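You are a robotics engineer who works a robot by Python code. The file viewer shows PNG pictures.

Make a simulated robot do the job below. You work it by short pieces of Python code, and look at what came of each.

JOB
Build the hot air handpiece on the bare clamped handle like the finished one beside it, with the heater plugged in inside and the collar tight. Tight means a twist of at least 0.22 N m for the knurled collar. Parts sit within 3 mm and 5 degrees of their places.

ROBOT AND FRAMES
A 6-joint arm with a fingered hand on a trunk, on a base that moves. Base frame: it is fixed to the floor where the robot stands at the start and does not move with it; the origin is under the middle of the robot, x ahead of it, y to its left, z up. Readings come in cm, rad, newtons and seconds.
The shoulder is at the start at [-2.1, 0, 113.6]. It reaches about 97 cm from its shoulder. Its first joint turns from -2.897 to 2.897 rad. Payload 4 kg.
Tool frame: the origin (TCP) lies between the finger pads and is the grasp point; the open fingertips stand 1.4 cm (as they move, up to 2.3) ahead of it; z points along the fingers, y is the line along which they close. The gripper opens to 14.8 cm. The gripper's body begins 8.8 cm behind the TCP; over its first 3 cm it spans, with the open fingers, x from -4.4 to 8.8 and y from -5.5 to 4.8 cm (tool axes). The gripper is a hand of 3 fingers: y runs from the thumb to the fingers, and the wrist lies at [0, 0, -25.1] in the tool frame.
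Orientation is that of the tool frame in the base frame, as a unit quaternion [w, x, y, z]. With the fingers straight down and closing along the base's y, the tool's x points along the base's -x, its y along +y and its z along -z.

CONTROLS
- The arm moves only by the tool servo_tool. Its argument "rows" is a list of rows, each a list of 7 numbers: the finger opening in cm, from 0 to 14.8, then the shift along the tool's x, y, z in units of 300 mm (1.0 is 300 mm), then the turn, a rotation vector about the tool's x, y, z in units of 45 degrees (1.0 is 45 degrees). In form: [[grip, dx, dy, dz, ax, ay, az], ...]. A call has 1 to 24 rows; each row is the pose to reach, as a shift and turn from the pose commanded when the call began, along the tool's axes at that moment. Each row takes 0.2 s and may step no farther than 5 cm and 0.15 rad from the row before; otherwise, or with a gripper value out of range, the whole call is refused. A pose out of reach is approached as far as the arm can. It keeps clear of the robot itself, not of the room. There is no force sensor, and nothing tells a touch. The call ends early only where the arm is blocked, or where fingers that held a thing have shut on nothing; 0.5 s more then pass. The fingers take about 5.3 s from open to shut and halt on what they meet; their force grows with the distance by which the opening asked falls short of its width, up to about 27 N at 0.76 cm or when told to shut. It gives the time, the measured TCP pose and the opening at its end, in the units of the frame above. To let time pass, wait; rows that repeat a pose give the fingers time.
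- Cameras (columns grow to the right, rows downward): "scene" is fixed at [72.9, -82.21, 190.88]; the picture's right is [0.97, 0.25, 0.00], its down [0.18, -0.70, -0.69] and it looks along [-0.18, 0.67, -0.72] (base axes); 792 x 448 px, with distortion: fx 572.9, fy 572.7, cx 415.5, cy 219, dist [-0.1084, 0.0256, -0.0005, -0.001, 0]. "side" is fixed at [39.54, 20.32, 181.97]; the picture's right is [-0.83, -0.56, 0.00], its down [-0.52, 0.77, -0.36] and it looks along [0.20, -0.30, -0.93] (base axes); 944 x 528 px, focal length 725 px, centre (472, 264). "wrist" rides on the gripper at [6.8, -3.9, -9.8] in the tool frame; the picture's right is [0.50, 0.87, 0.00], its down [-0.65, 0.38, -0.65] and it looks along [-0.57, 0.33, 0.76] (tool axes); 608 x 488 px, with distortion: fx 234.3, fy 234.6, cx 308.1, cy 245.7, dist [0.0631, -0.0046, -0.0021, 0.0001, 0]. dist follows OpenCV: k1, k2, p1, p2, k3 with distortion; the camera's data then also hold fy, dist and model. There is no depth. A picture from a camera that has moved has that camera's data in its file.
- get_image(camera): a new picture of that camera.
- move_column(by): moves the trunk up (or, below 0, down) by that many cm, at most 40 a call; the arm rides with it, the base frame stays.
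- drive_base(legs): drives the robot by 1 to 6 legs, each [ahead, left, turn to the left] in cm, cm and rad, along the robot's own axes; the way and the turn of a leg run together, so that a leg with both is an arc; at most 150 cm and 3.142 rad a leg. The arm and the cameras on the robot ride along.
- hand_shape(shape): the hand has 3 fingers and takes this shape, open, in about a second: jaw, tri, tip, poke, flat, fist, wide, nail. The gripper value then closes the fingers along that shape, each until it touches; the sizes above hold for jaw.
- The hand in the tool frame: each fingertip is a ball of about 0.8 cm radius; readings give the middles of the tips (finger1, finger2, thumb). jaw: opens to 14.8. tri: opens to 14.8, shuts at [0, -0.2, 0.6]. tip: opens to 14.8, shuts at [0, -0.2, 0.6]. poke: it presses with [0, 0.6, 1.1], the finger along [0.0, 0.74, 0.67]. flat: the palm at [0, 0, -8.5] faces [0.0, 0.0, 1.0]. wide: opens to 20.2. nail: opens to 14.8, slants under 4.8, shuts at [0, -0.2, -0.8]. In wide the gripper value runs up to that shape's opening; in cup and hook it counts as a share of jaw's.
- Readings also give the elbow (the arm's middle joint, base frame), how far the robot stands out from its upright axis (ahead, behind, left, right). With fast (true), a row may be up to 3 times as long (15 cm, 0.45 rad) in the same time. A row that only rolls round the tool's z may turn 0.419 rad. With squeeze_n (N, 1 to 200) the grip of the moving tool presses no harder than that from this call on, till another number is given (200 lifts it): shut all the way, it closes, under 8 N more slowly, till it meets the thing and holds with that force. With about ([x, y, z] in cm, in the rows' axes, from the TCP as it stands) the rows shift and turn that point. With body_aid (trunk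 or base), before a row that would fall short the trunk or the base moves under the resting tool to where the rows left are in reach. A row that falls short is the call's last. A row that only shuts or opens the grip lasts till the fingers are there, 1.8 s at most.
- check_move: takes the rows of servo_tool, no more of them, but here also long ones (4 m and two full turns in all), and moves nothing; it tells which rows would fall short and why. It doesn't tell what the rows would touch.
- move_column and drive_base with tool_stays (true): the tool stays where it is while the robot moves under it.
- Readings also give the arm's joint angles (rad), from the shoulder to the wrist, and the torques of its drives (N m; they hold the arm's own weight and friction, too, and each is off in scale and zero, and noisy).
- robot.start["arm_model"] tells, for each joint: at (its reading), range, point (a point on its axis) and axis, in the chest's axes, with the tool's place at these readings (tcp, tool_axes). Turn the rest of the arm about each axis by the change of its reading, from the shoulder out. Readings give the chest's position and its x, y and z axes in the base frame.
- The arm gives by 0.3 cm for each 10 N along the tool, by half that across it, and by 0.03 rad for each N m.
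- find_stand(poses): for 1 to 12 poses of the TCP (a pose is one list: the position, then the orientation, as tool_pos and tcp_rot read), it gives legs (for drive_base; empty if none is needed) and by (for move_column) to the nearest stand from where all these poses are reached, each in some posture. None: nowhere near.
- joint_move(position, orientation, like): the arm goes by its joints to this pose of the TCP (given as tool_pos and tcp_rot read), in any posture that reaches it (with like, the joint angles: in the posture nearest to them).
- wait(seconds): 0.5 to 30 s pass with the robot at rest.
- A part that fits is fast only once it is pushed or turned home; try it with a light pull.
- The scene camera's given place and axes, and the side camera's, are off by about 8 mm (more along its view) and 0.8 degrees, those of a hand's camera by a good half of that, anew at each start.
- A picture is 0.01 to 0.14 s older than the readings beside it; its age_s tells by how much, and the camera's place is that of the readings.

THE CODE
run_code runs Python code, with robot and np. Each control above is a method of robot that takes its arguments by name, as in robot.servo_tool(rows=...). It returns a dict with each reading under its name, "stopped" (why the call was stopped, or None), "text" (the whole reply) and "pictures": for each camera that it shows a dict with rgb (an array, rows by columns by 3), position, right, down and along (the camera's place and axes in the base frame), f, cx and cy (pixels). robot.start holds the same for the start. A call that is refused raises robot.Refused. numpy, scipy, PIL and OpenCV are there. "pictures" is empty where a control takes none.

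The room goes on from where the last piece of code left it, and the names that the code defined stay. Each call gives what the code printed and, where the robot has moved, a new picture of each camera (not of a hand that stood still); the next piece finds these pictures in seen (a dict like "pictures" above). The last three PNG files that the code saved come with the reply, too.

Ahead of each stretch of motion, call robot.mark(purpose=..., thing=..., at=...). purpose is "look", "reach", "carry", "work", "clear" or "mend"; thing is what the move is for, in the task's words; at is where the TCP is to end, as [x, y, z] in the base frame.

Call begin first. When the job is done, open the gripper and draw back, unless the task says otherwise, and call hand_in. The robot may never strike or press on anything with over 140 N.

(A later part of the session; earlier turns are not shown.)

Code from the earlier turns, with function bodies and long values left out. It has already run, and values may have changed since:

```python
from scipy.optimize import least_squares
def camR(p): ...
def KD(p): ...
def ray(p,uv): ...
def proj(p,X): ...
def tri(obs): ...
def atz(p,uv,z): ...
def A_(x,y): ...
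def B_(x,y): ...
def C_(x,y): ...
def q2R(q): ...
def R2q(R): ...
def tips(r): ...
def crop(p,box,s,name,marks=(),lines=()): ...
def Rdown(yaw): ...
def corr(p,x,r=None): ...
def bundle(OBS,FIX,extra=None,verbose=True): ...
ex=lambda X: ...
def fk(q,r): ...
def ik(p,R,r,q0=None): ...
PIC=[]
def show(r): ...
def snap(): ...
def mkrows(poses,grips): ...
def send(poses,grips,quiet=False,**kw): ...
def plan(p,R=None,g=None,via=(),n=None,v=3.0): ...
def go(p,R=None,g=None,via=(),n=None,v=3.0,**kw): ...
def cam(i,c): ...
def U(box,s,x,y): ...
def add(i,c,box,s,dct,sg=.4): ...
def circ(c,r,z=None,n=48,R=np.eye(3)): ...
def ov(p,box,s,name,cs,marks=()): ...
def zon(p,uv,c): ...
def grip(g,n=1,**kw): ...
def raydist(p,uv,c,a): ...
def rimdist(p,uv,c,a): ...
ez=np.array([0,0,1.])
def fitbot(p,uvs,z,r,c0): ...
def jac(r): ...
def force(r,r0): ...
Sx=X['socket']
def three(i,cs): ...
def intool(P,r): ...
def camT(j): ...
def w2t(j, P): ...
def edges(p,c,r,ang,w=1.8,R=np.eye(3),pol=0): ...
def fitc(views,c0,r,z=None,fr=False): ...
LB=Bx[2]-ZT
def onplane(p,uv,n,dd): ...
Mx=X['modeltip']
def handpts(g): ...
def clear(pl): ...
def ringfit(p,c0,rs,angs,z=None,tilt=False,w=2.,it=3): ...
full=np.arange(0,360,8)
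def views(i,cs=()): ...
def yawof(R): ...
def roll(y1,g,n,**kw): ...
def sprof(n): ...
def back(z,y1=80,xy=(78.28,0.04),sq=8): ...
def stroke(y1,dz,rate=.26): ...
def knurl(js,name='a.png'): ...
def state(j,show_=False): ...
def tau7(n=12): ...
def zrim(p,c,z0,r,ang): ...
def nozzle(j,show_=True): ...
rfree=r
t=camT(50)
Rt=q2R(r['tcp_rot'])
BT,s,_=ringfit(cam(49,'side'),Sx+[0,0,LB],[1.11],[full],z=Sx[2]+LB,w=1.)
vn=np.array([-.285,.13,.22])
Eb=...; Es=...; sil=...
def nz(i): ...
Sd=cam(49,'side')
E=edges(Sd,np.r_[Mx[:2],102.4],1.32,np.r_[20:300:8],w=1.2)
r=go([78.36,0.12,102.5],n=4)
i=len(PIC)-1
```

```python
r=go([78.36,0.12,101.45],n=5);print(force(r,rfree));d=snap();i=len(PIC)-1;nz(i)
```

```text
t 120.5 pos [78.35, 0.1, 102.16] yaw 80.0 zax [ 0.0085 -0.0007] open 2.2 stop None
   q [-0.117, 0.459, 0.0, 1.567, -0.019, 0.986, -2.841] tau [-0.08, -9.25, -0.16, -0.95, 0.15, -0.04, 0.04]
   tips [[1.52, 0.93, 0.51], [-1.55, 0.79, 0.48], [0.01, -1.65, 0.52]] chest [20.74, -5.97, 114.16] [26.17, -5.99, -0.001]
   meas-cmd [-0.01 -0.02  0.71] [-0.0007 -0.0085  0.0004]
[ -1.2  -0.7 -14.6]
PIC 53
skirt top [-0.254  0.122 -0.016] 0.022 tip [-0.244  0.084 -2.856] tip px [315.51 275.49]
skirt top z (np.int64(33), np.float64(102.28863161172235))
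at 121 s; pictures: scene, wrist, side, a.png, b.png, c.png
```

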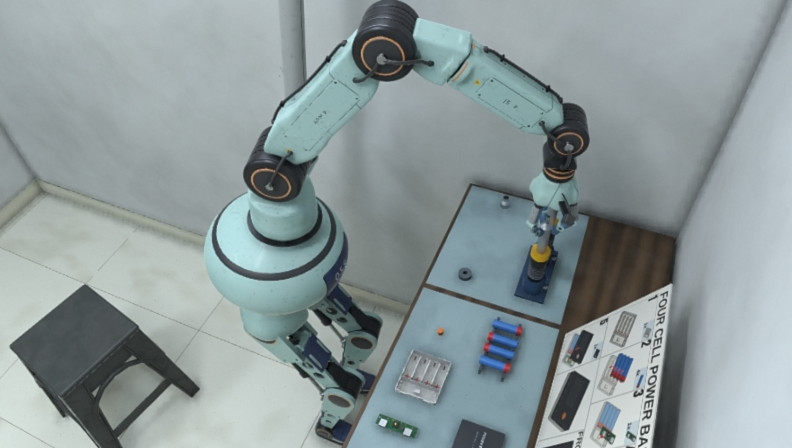

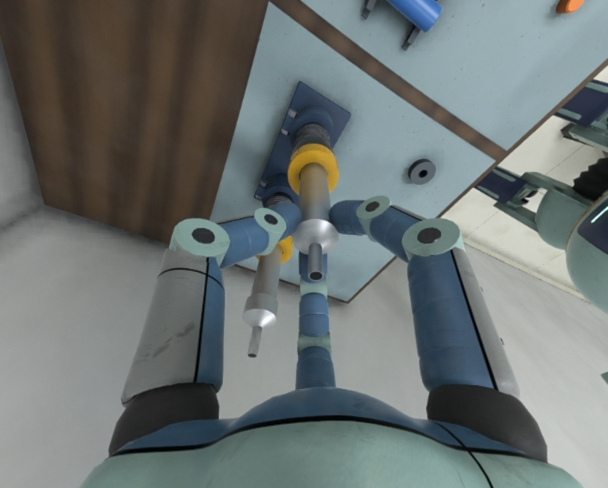

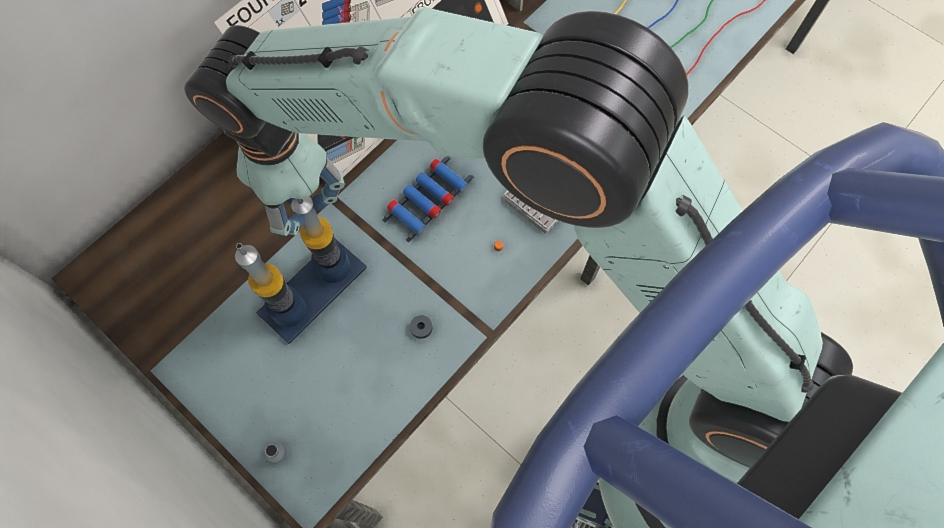

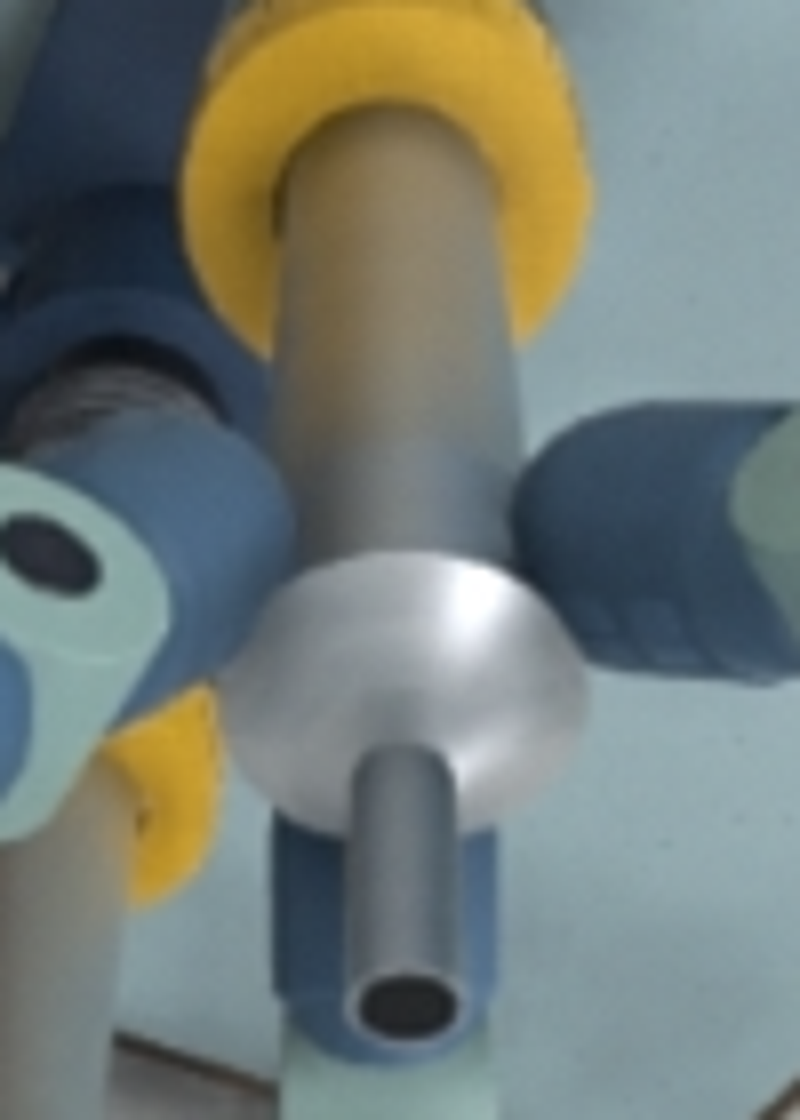

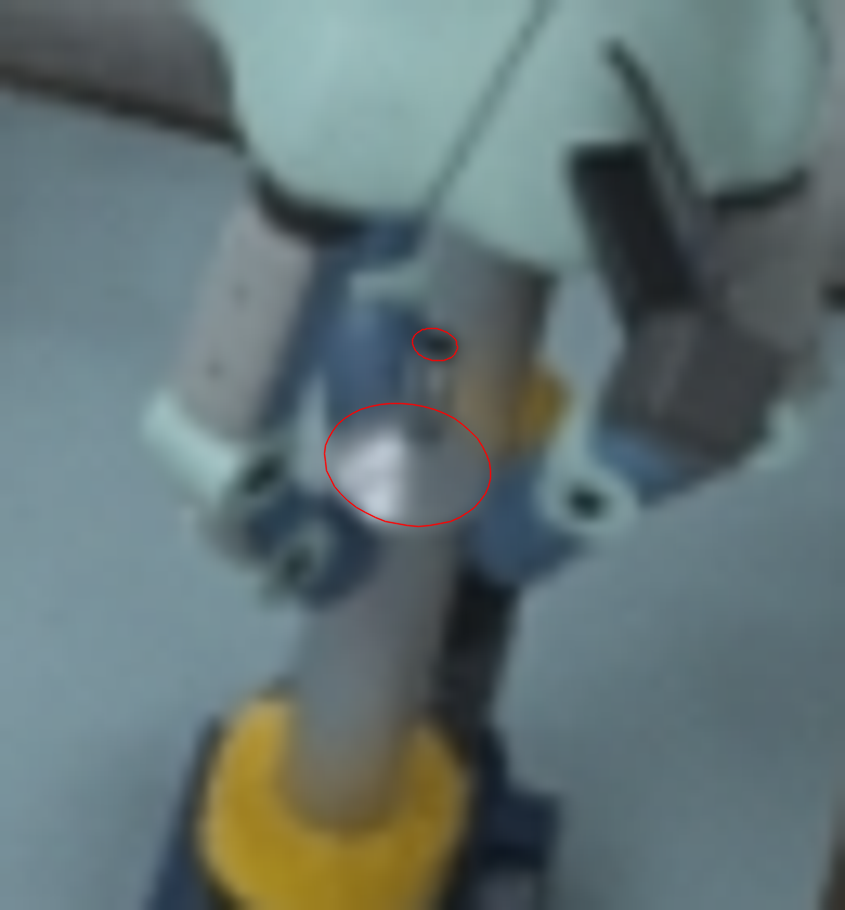

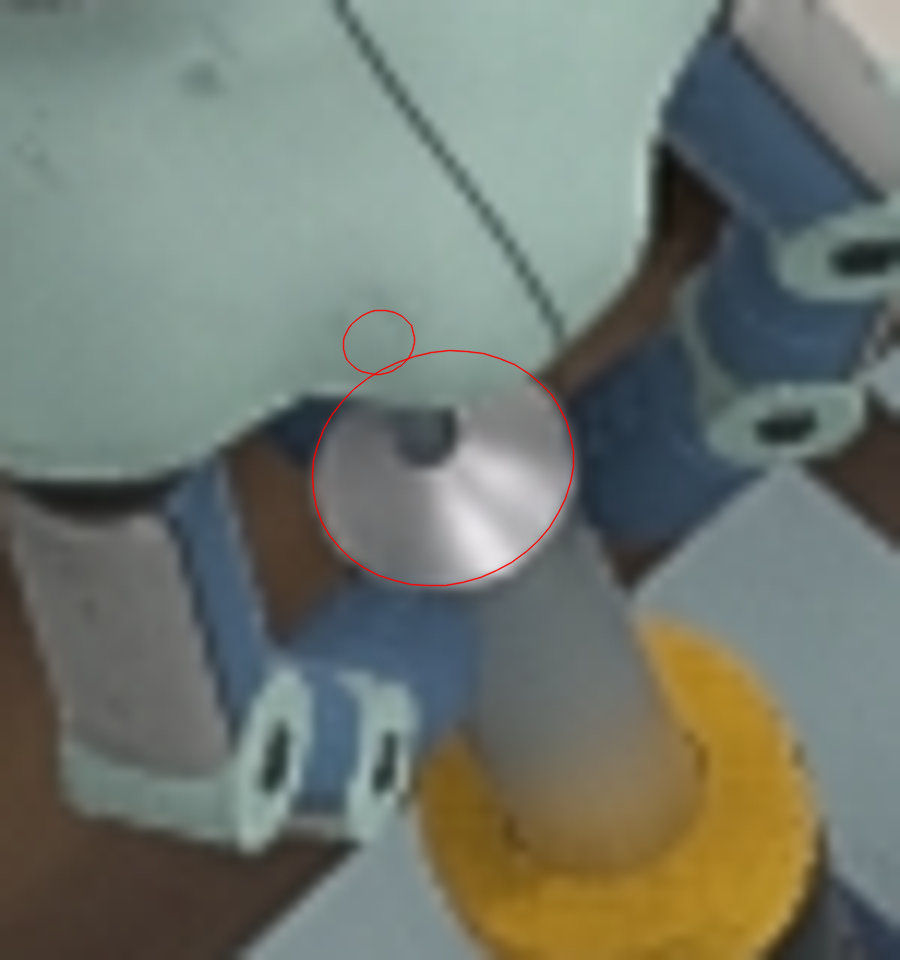

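```python
r=go([78.36,0.12,101.15],n=2);print(force(r,rfree));d=snap();nz(len(PIC)-1)
r=go([78.36,0.12,102.4],n=5);print(force(r,rfree));d=snap();i=len(PIC)-1;nz(i)
```

```text
t 121.2 pos [78.33, 0.17, 102.05] yaw 80.2 zax [ 0.0126 -0.0025] open 2.28 stop None
   q [-0.117, 0.463, 0.0, 1.567, -0.019, 0.983, -2.841] tau [-0.38, -7.17, -0.12, -0.32, 0.09, -0.35, 0.08]
   tips [[1.52, 0.93, 0.51], [-1.48, 0.92, 0.56], [0.01, -1.65, 0.52]] chest [20.71, -5.97, 114.16] [26.17, -5.99, -0.001]
   meas-cmd [-0.03  0.05  0.9 ] [-0.0025 -0.0126  0.0032]
[  0.1  -0.1 -18.7]
PIC 54
skirt top [-0.242  0.136 -0.163] 0.02 tip [-0.224  0.086 -3.003] tip px [315.86 277.62]
skirt top z (np.int64(32), np.float64(102.2976113859439))
t 122.4 pos [78.25, 0.11, 102.24] yaw 80.2 zax [ 0.0028 -0.0002] open 2.19 stop None
   q [-0.117, 0.457, 0.0, 1.566, -0.019, 0.995, -2.841] tau [-0.42, -19.45, -0.14, -7.9, 0.07, -0.05, 0.08]
   tips [[1.6, 0.89, 0.51], [-1.48, 0.92, 0.56], [0.01, -1.65, 0.52]] chest [20.88, -5.94, 113.91] [26.17, -5.99, -0.001]
   meas-cmd [-0.11 -0.01 -0.16] [-0.0002 -0.0028  0.0032]
[ 0.6 -0.3  3.9]
PIC 55
skirt top [-0.236  0.124 -0.031] 0.019 tip [-0.214  0.099 -2.871] tip px [316.13 275.47]
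skirt top z (np.int64(33), np.float64(102.27113405803965))
at 122 s; pictures: scene, wrist, side, a.png, b.png, c.png
```

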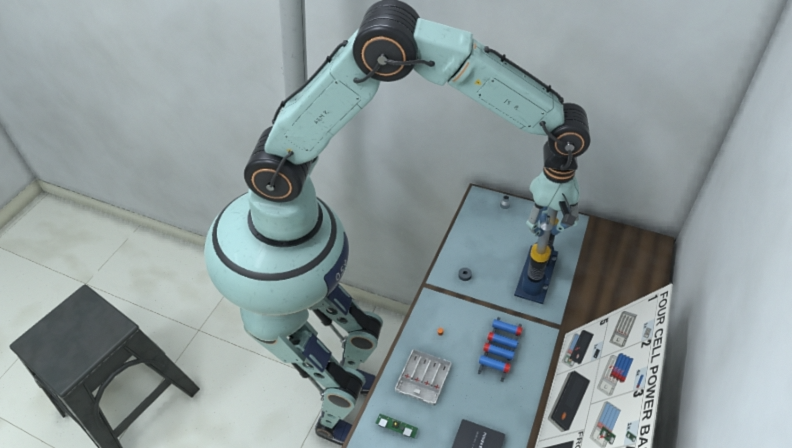

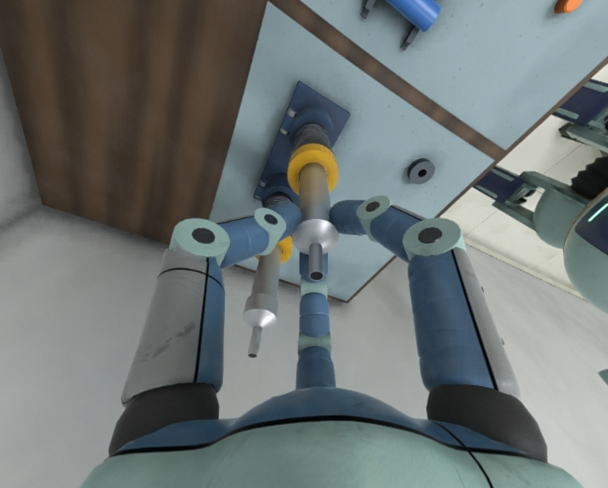

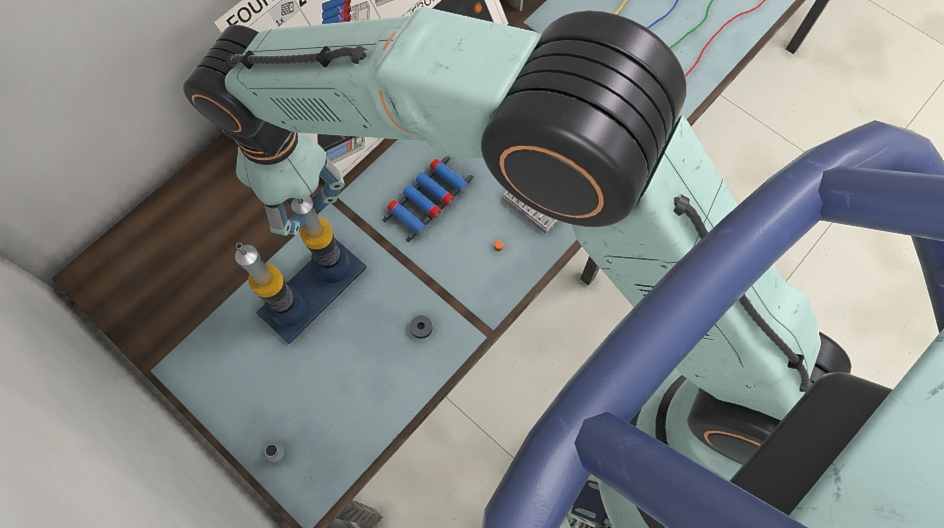

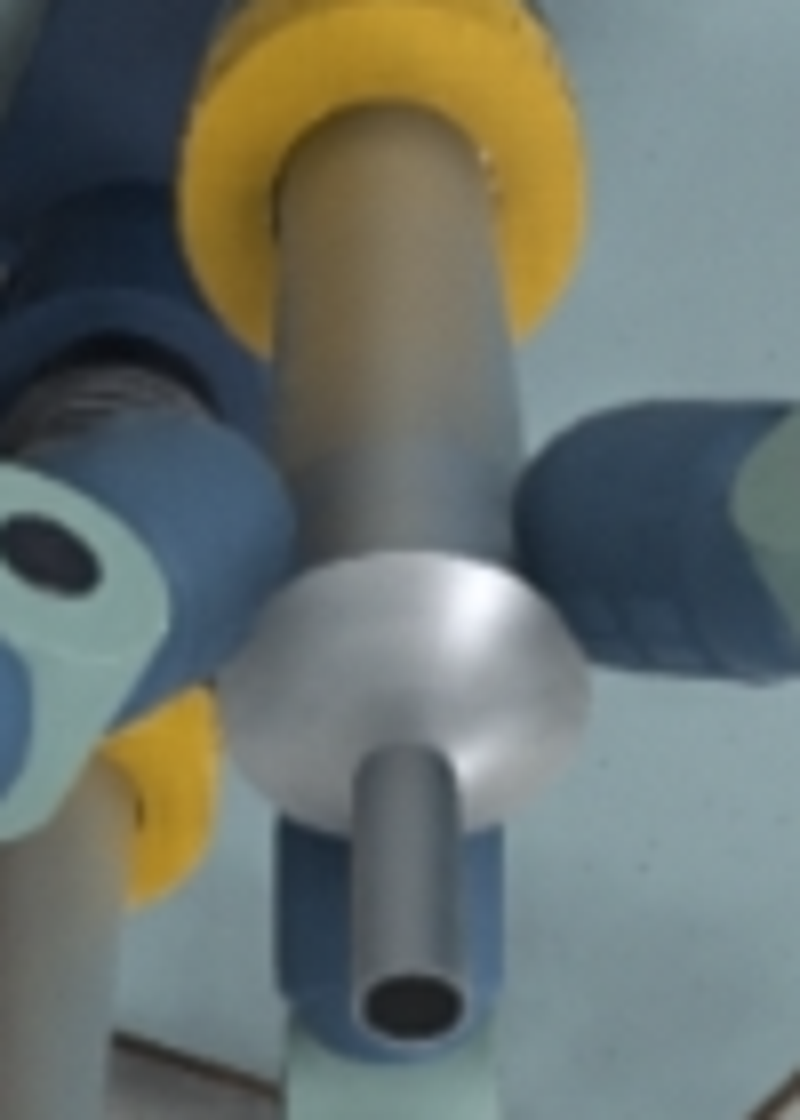

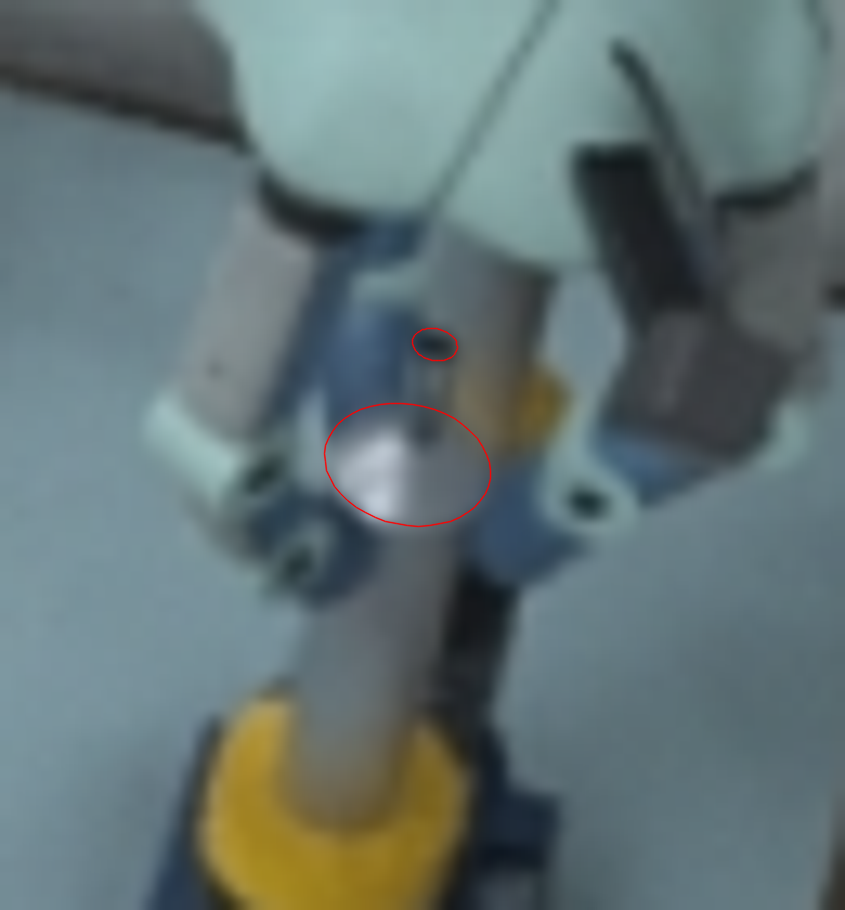

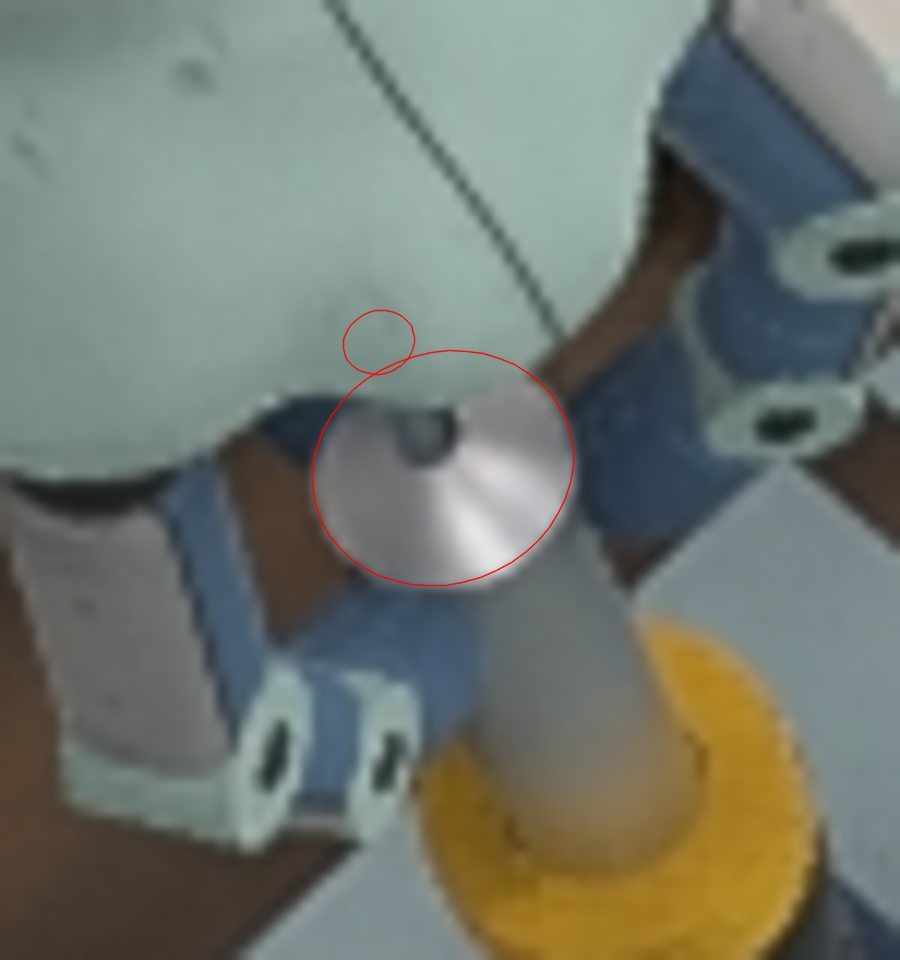

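```python
robot.mark(purpose='clear',thing='thin nozzle',at=[64,-14,116])
r=grip(4.2);assert r['opening']>3.6
pl=plan([64,-14,116],Rdown(np.radians(40)),4.2,via=[[78.36,0.12,108],[77.5,-1,114]],n=14)
pl=(pl[0],[4.2]*5+[9.]*9);print(clear(pl))
r=send(*pl);d=snap();i=len(PIC)-1
Sd,Sc,W=cam(i,'side'),cam(i,'scene'),cam(i,'wrist')
def dark(p,P,w=2):
    u=np.round(proj(p,P)).astype(int);g=p['rgb'].astype(float).sum(2)[u[1]-w:u[1]+w+1,u[0]-w:u[0]+w+1];k=np.clip(np.percentile(g,45)-g,0,None);yy,xx=np.mgrid[-w:w+1,-w:w+1]
    return u+np.array([(k*xx).sum(),(k*yy).sum()])/k.sum()
for nm,P in (('new',np.r_[BT[:2],105.2]),('model',Mx)):
    print(nm,'tip',tri([(p,dark(p,P)) for p in (Sd,Sc)]),'collar bottom',zrim(Sd,Sx if nm=='new' else Mx,93,2.08,np.arange(125,182,4)))
print('socket',Sx)
crop(Sd,(190,170,450,470),4,'a.png');crop(Sc,(440,170,600,320),7,'b.png');crop(W,(280,120,480,320),5,'c.png');
```

```text
t 123.6 pos [78.43, 0.07, 102.48] yaw 80.0 zax [ 0.0041 -0.0018] open 4.29 stop None
   q [-0.117, 0.456, 0.0, 1.564, -0.019, 0.997, -2.84] tau [-0.34, -16.82, -0.13, -6.21, 0.08, -0.04, 0.08]
   tips [[2.46, 1.35, 0.62], [-2.55, 1.48, 0.63], [0.02, -2.93, 0.51]] chest [20.85, -5.94, 113.93] [26.17, -5.99, -0.001]
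   meas-cmd [ 0.07 -0.05  0.08] [-0.0018 -0.0041  0.0004]
{'model': np.float64(3.25), 'work': np.float64(0.7)}
t 126.9 pos [63.94, -14.01, 115.92] yaw 40.1 zax [-0.0014  0.0038] open 8.9 stop None
   q [0.218, -0.017, 0.0, 1.855, 0.033, 1.187, -2.499] tau [0.25, -9.52, -0.09, -7.02, -0.04, 0.08, 0.02]
   tips [[4.67, 2.57, 0.61], [-4.62, 2.65, 0.67], [0.0, -5.33, 0.56]] chest [20.84, -5.93, 113.93] [26.17, -5.99, -0.001]
   meas-cmd [-0.06 -0.01 -0.08] [0.0038 0.0014 0.0023]
PIC 56
new tip (array([ 78.41932125,   0.22227154, 105.10687275]), [array([-0.2, -0.1]), array([-0.1,  0. ])]) collar bottom 92.896
model tip (array([ 79.70262968,   9.12628091, 105.04560626]), [array([-0.3, -0.1]), array([-0.2,  0.1])]) collar bottom 92.91
socket [78.41900185  0.22561925 93.83797562]
at 127 s; pictures: scene, wrist, side, a.png, b.png, c.png
```

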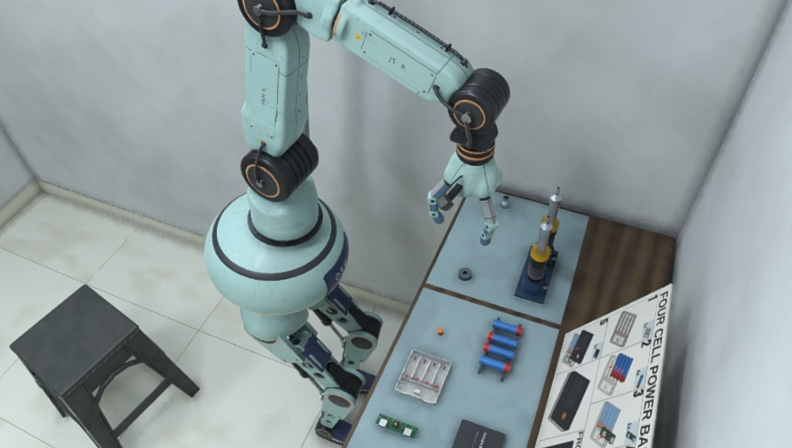

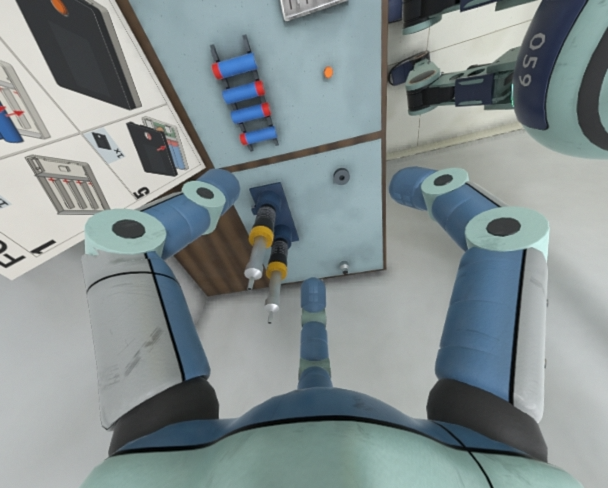

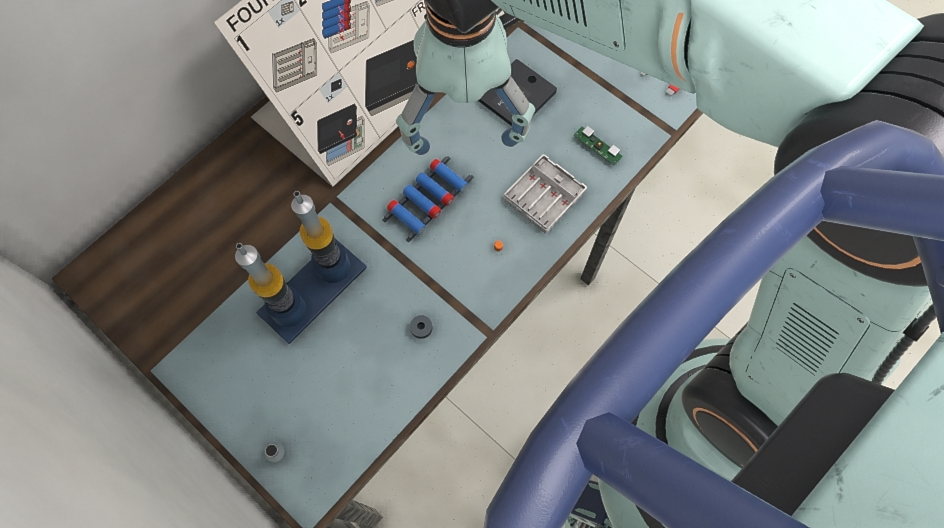

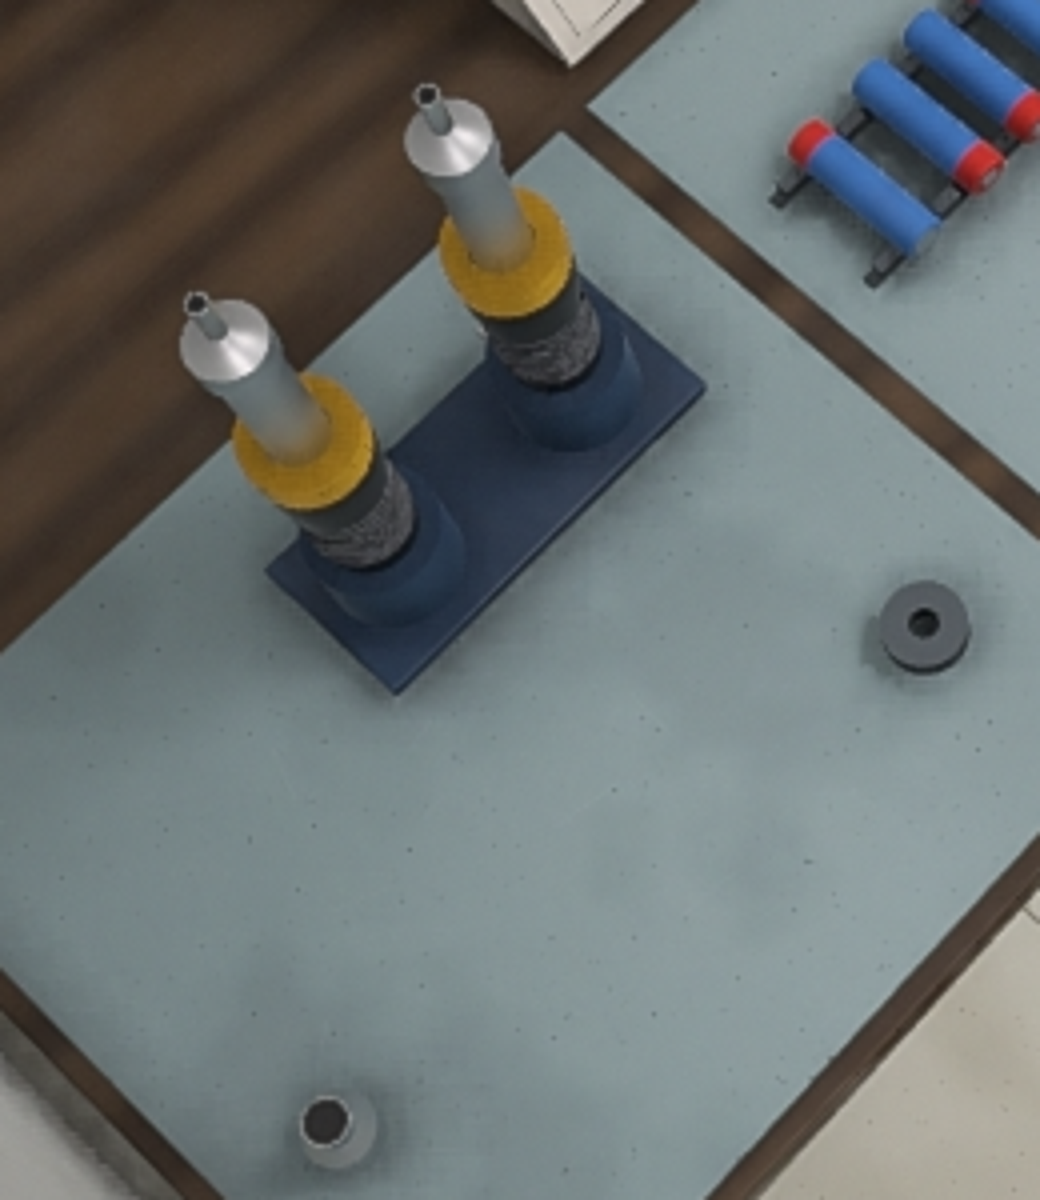

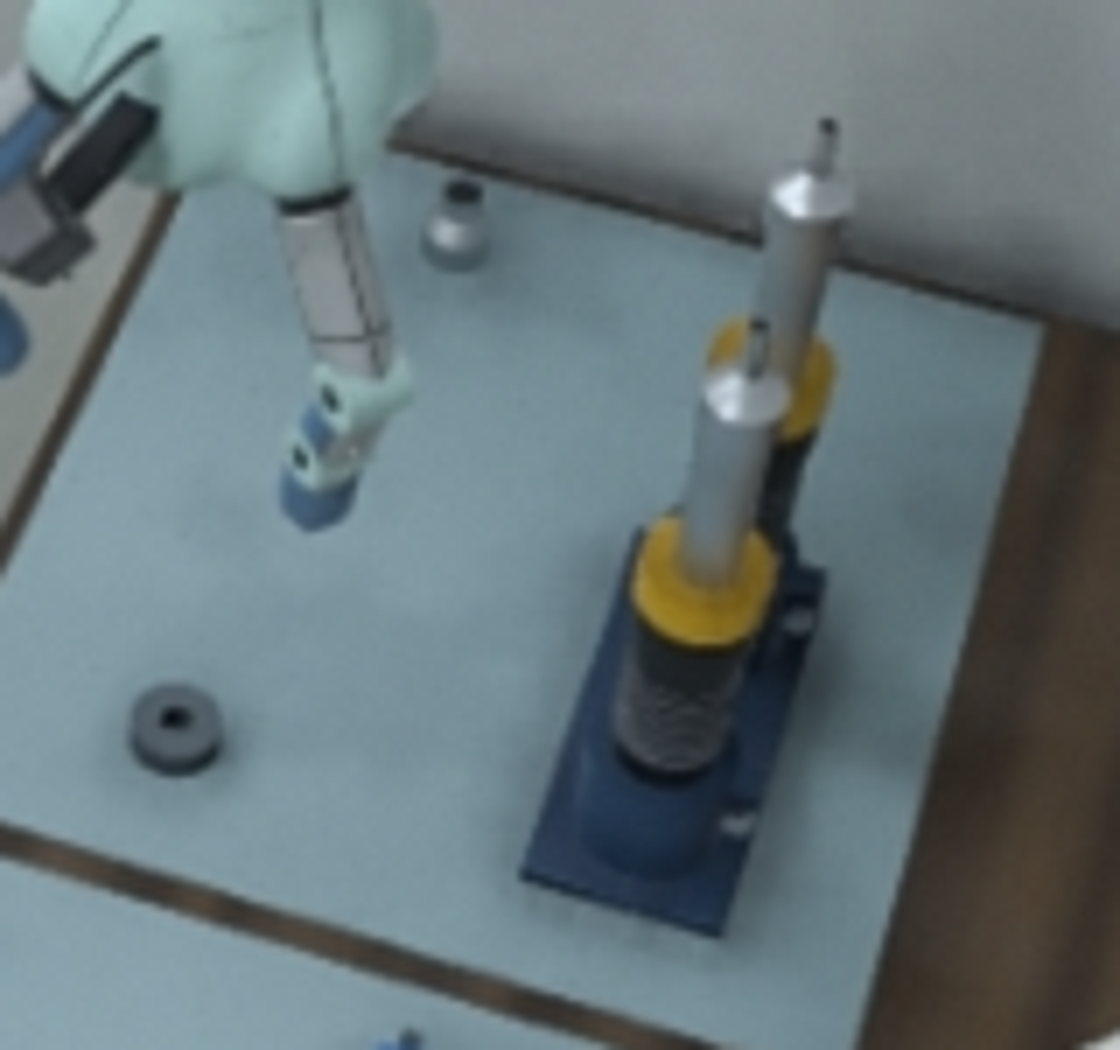

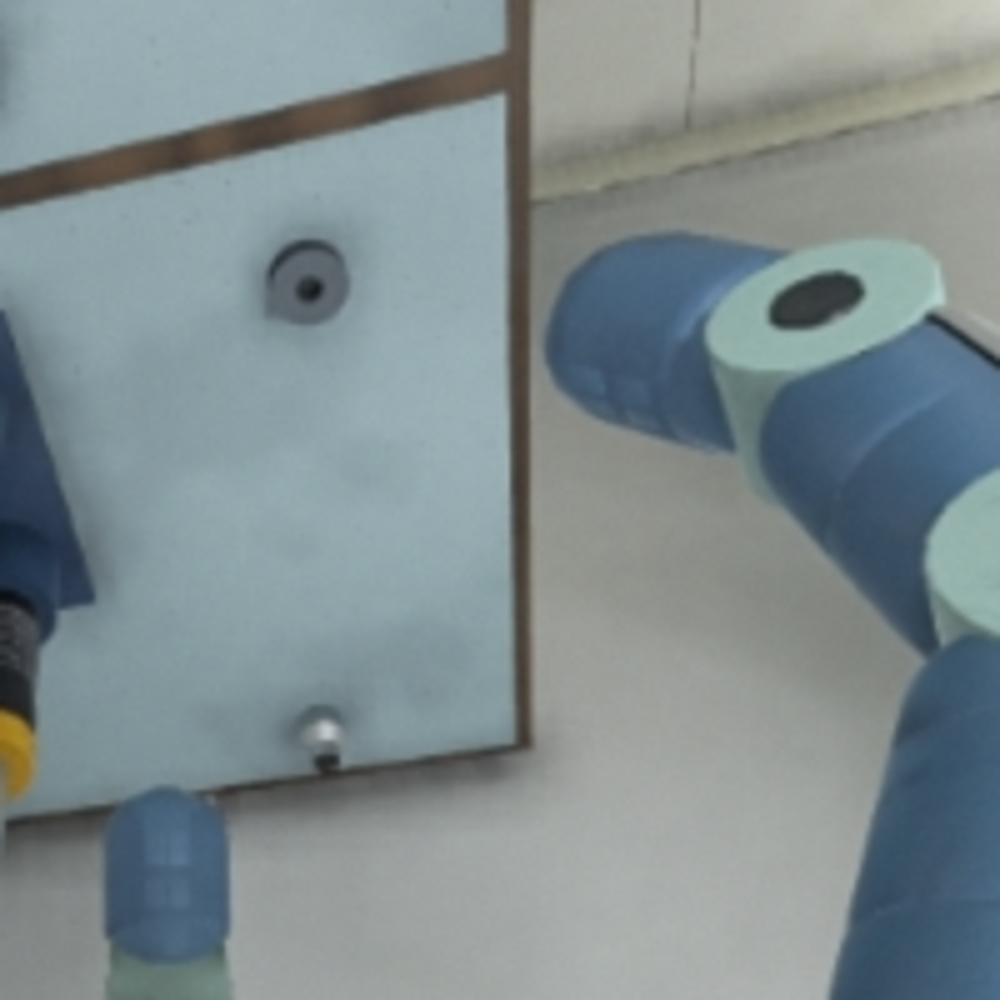

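Request:
hand_in()

```text
Handed in.
```

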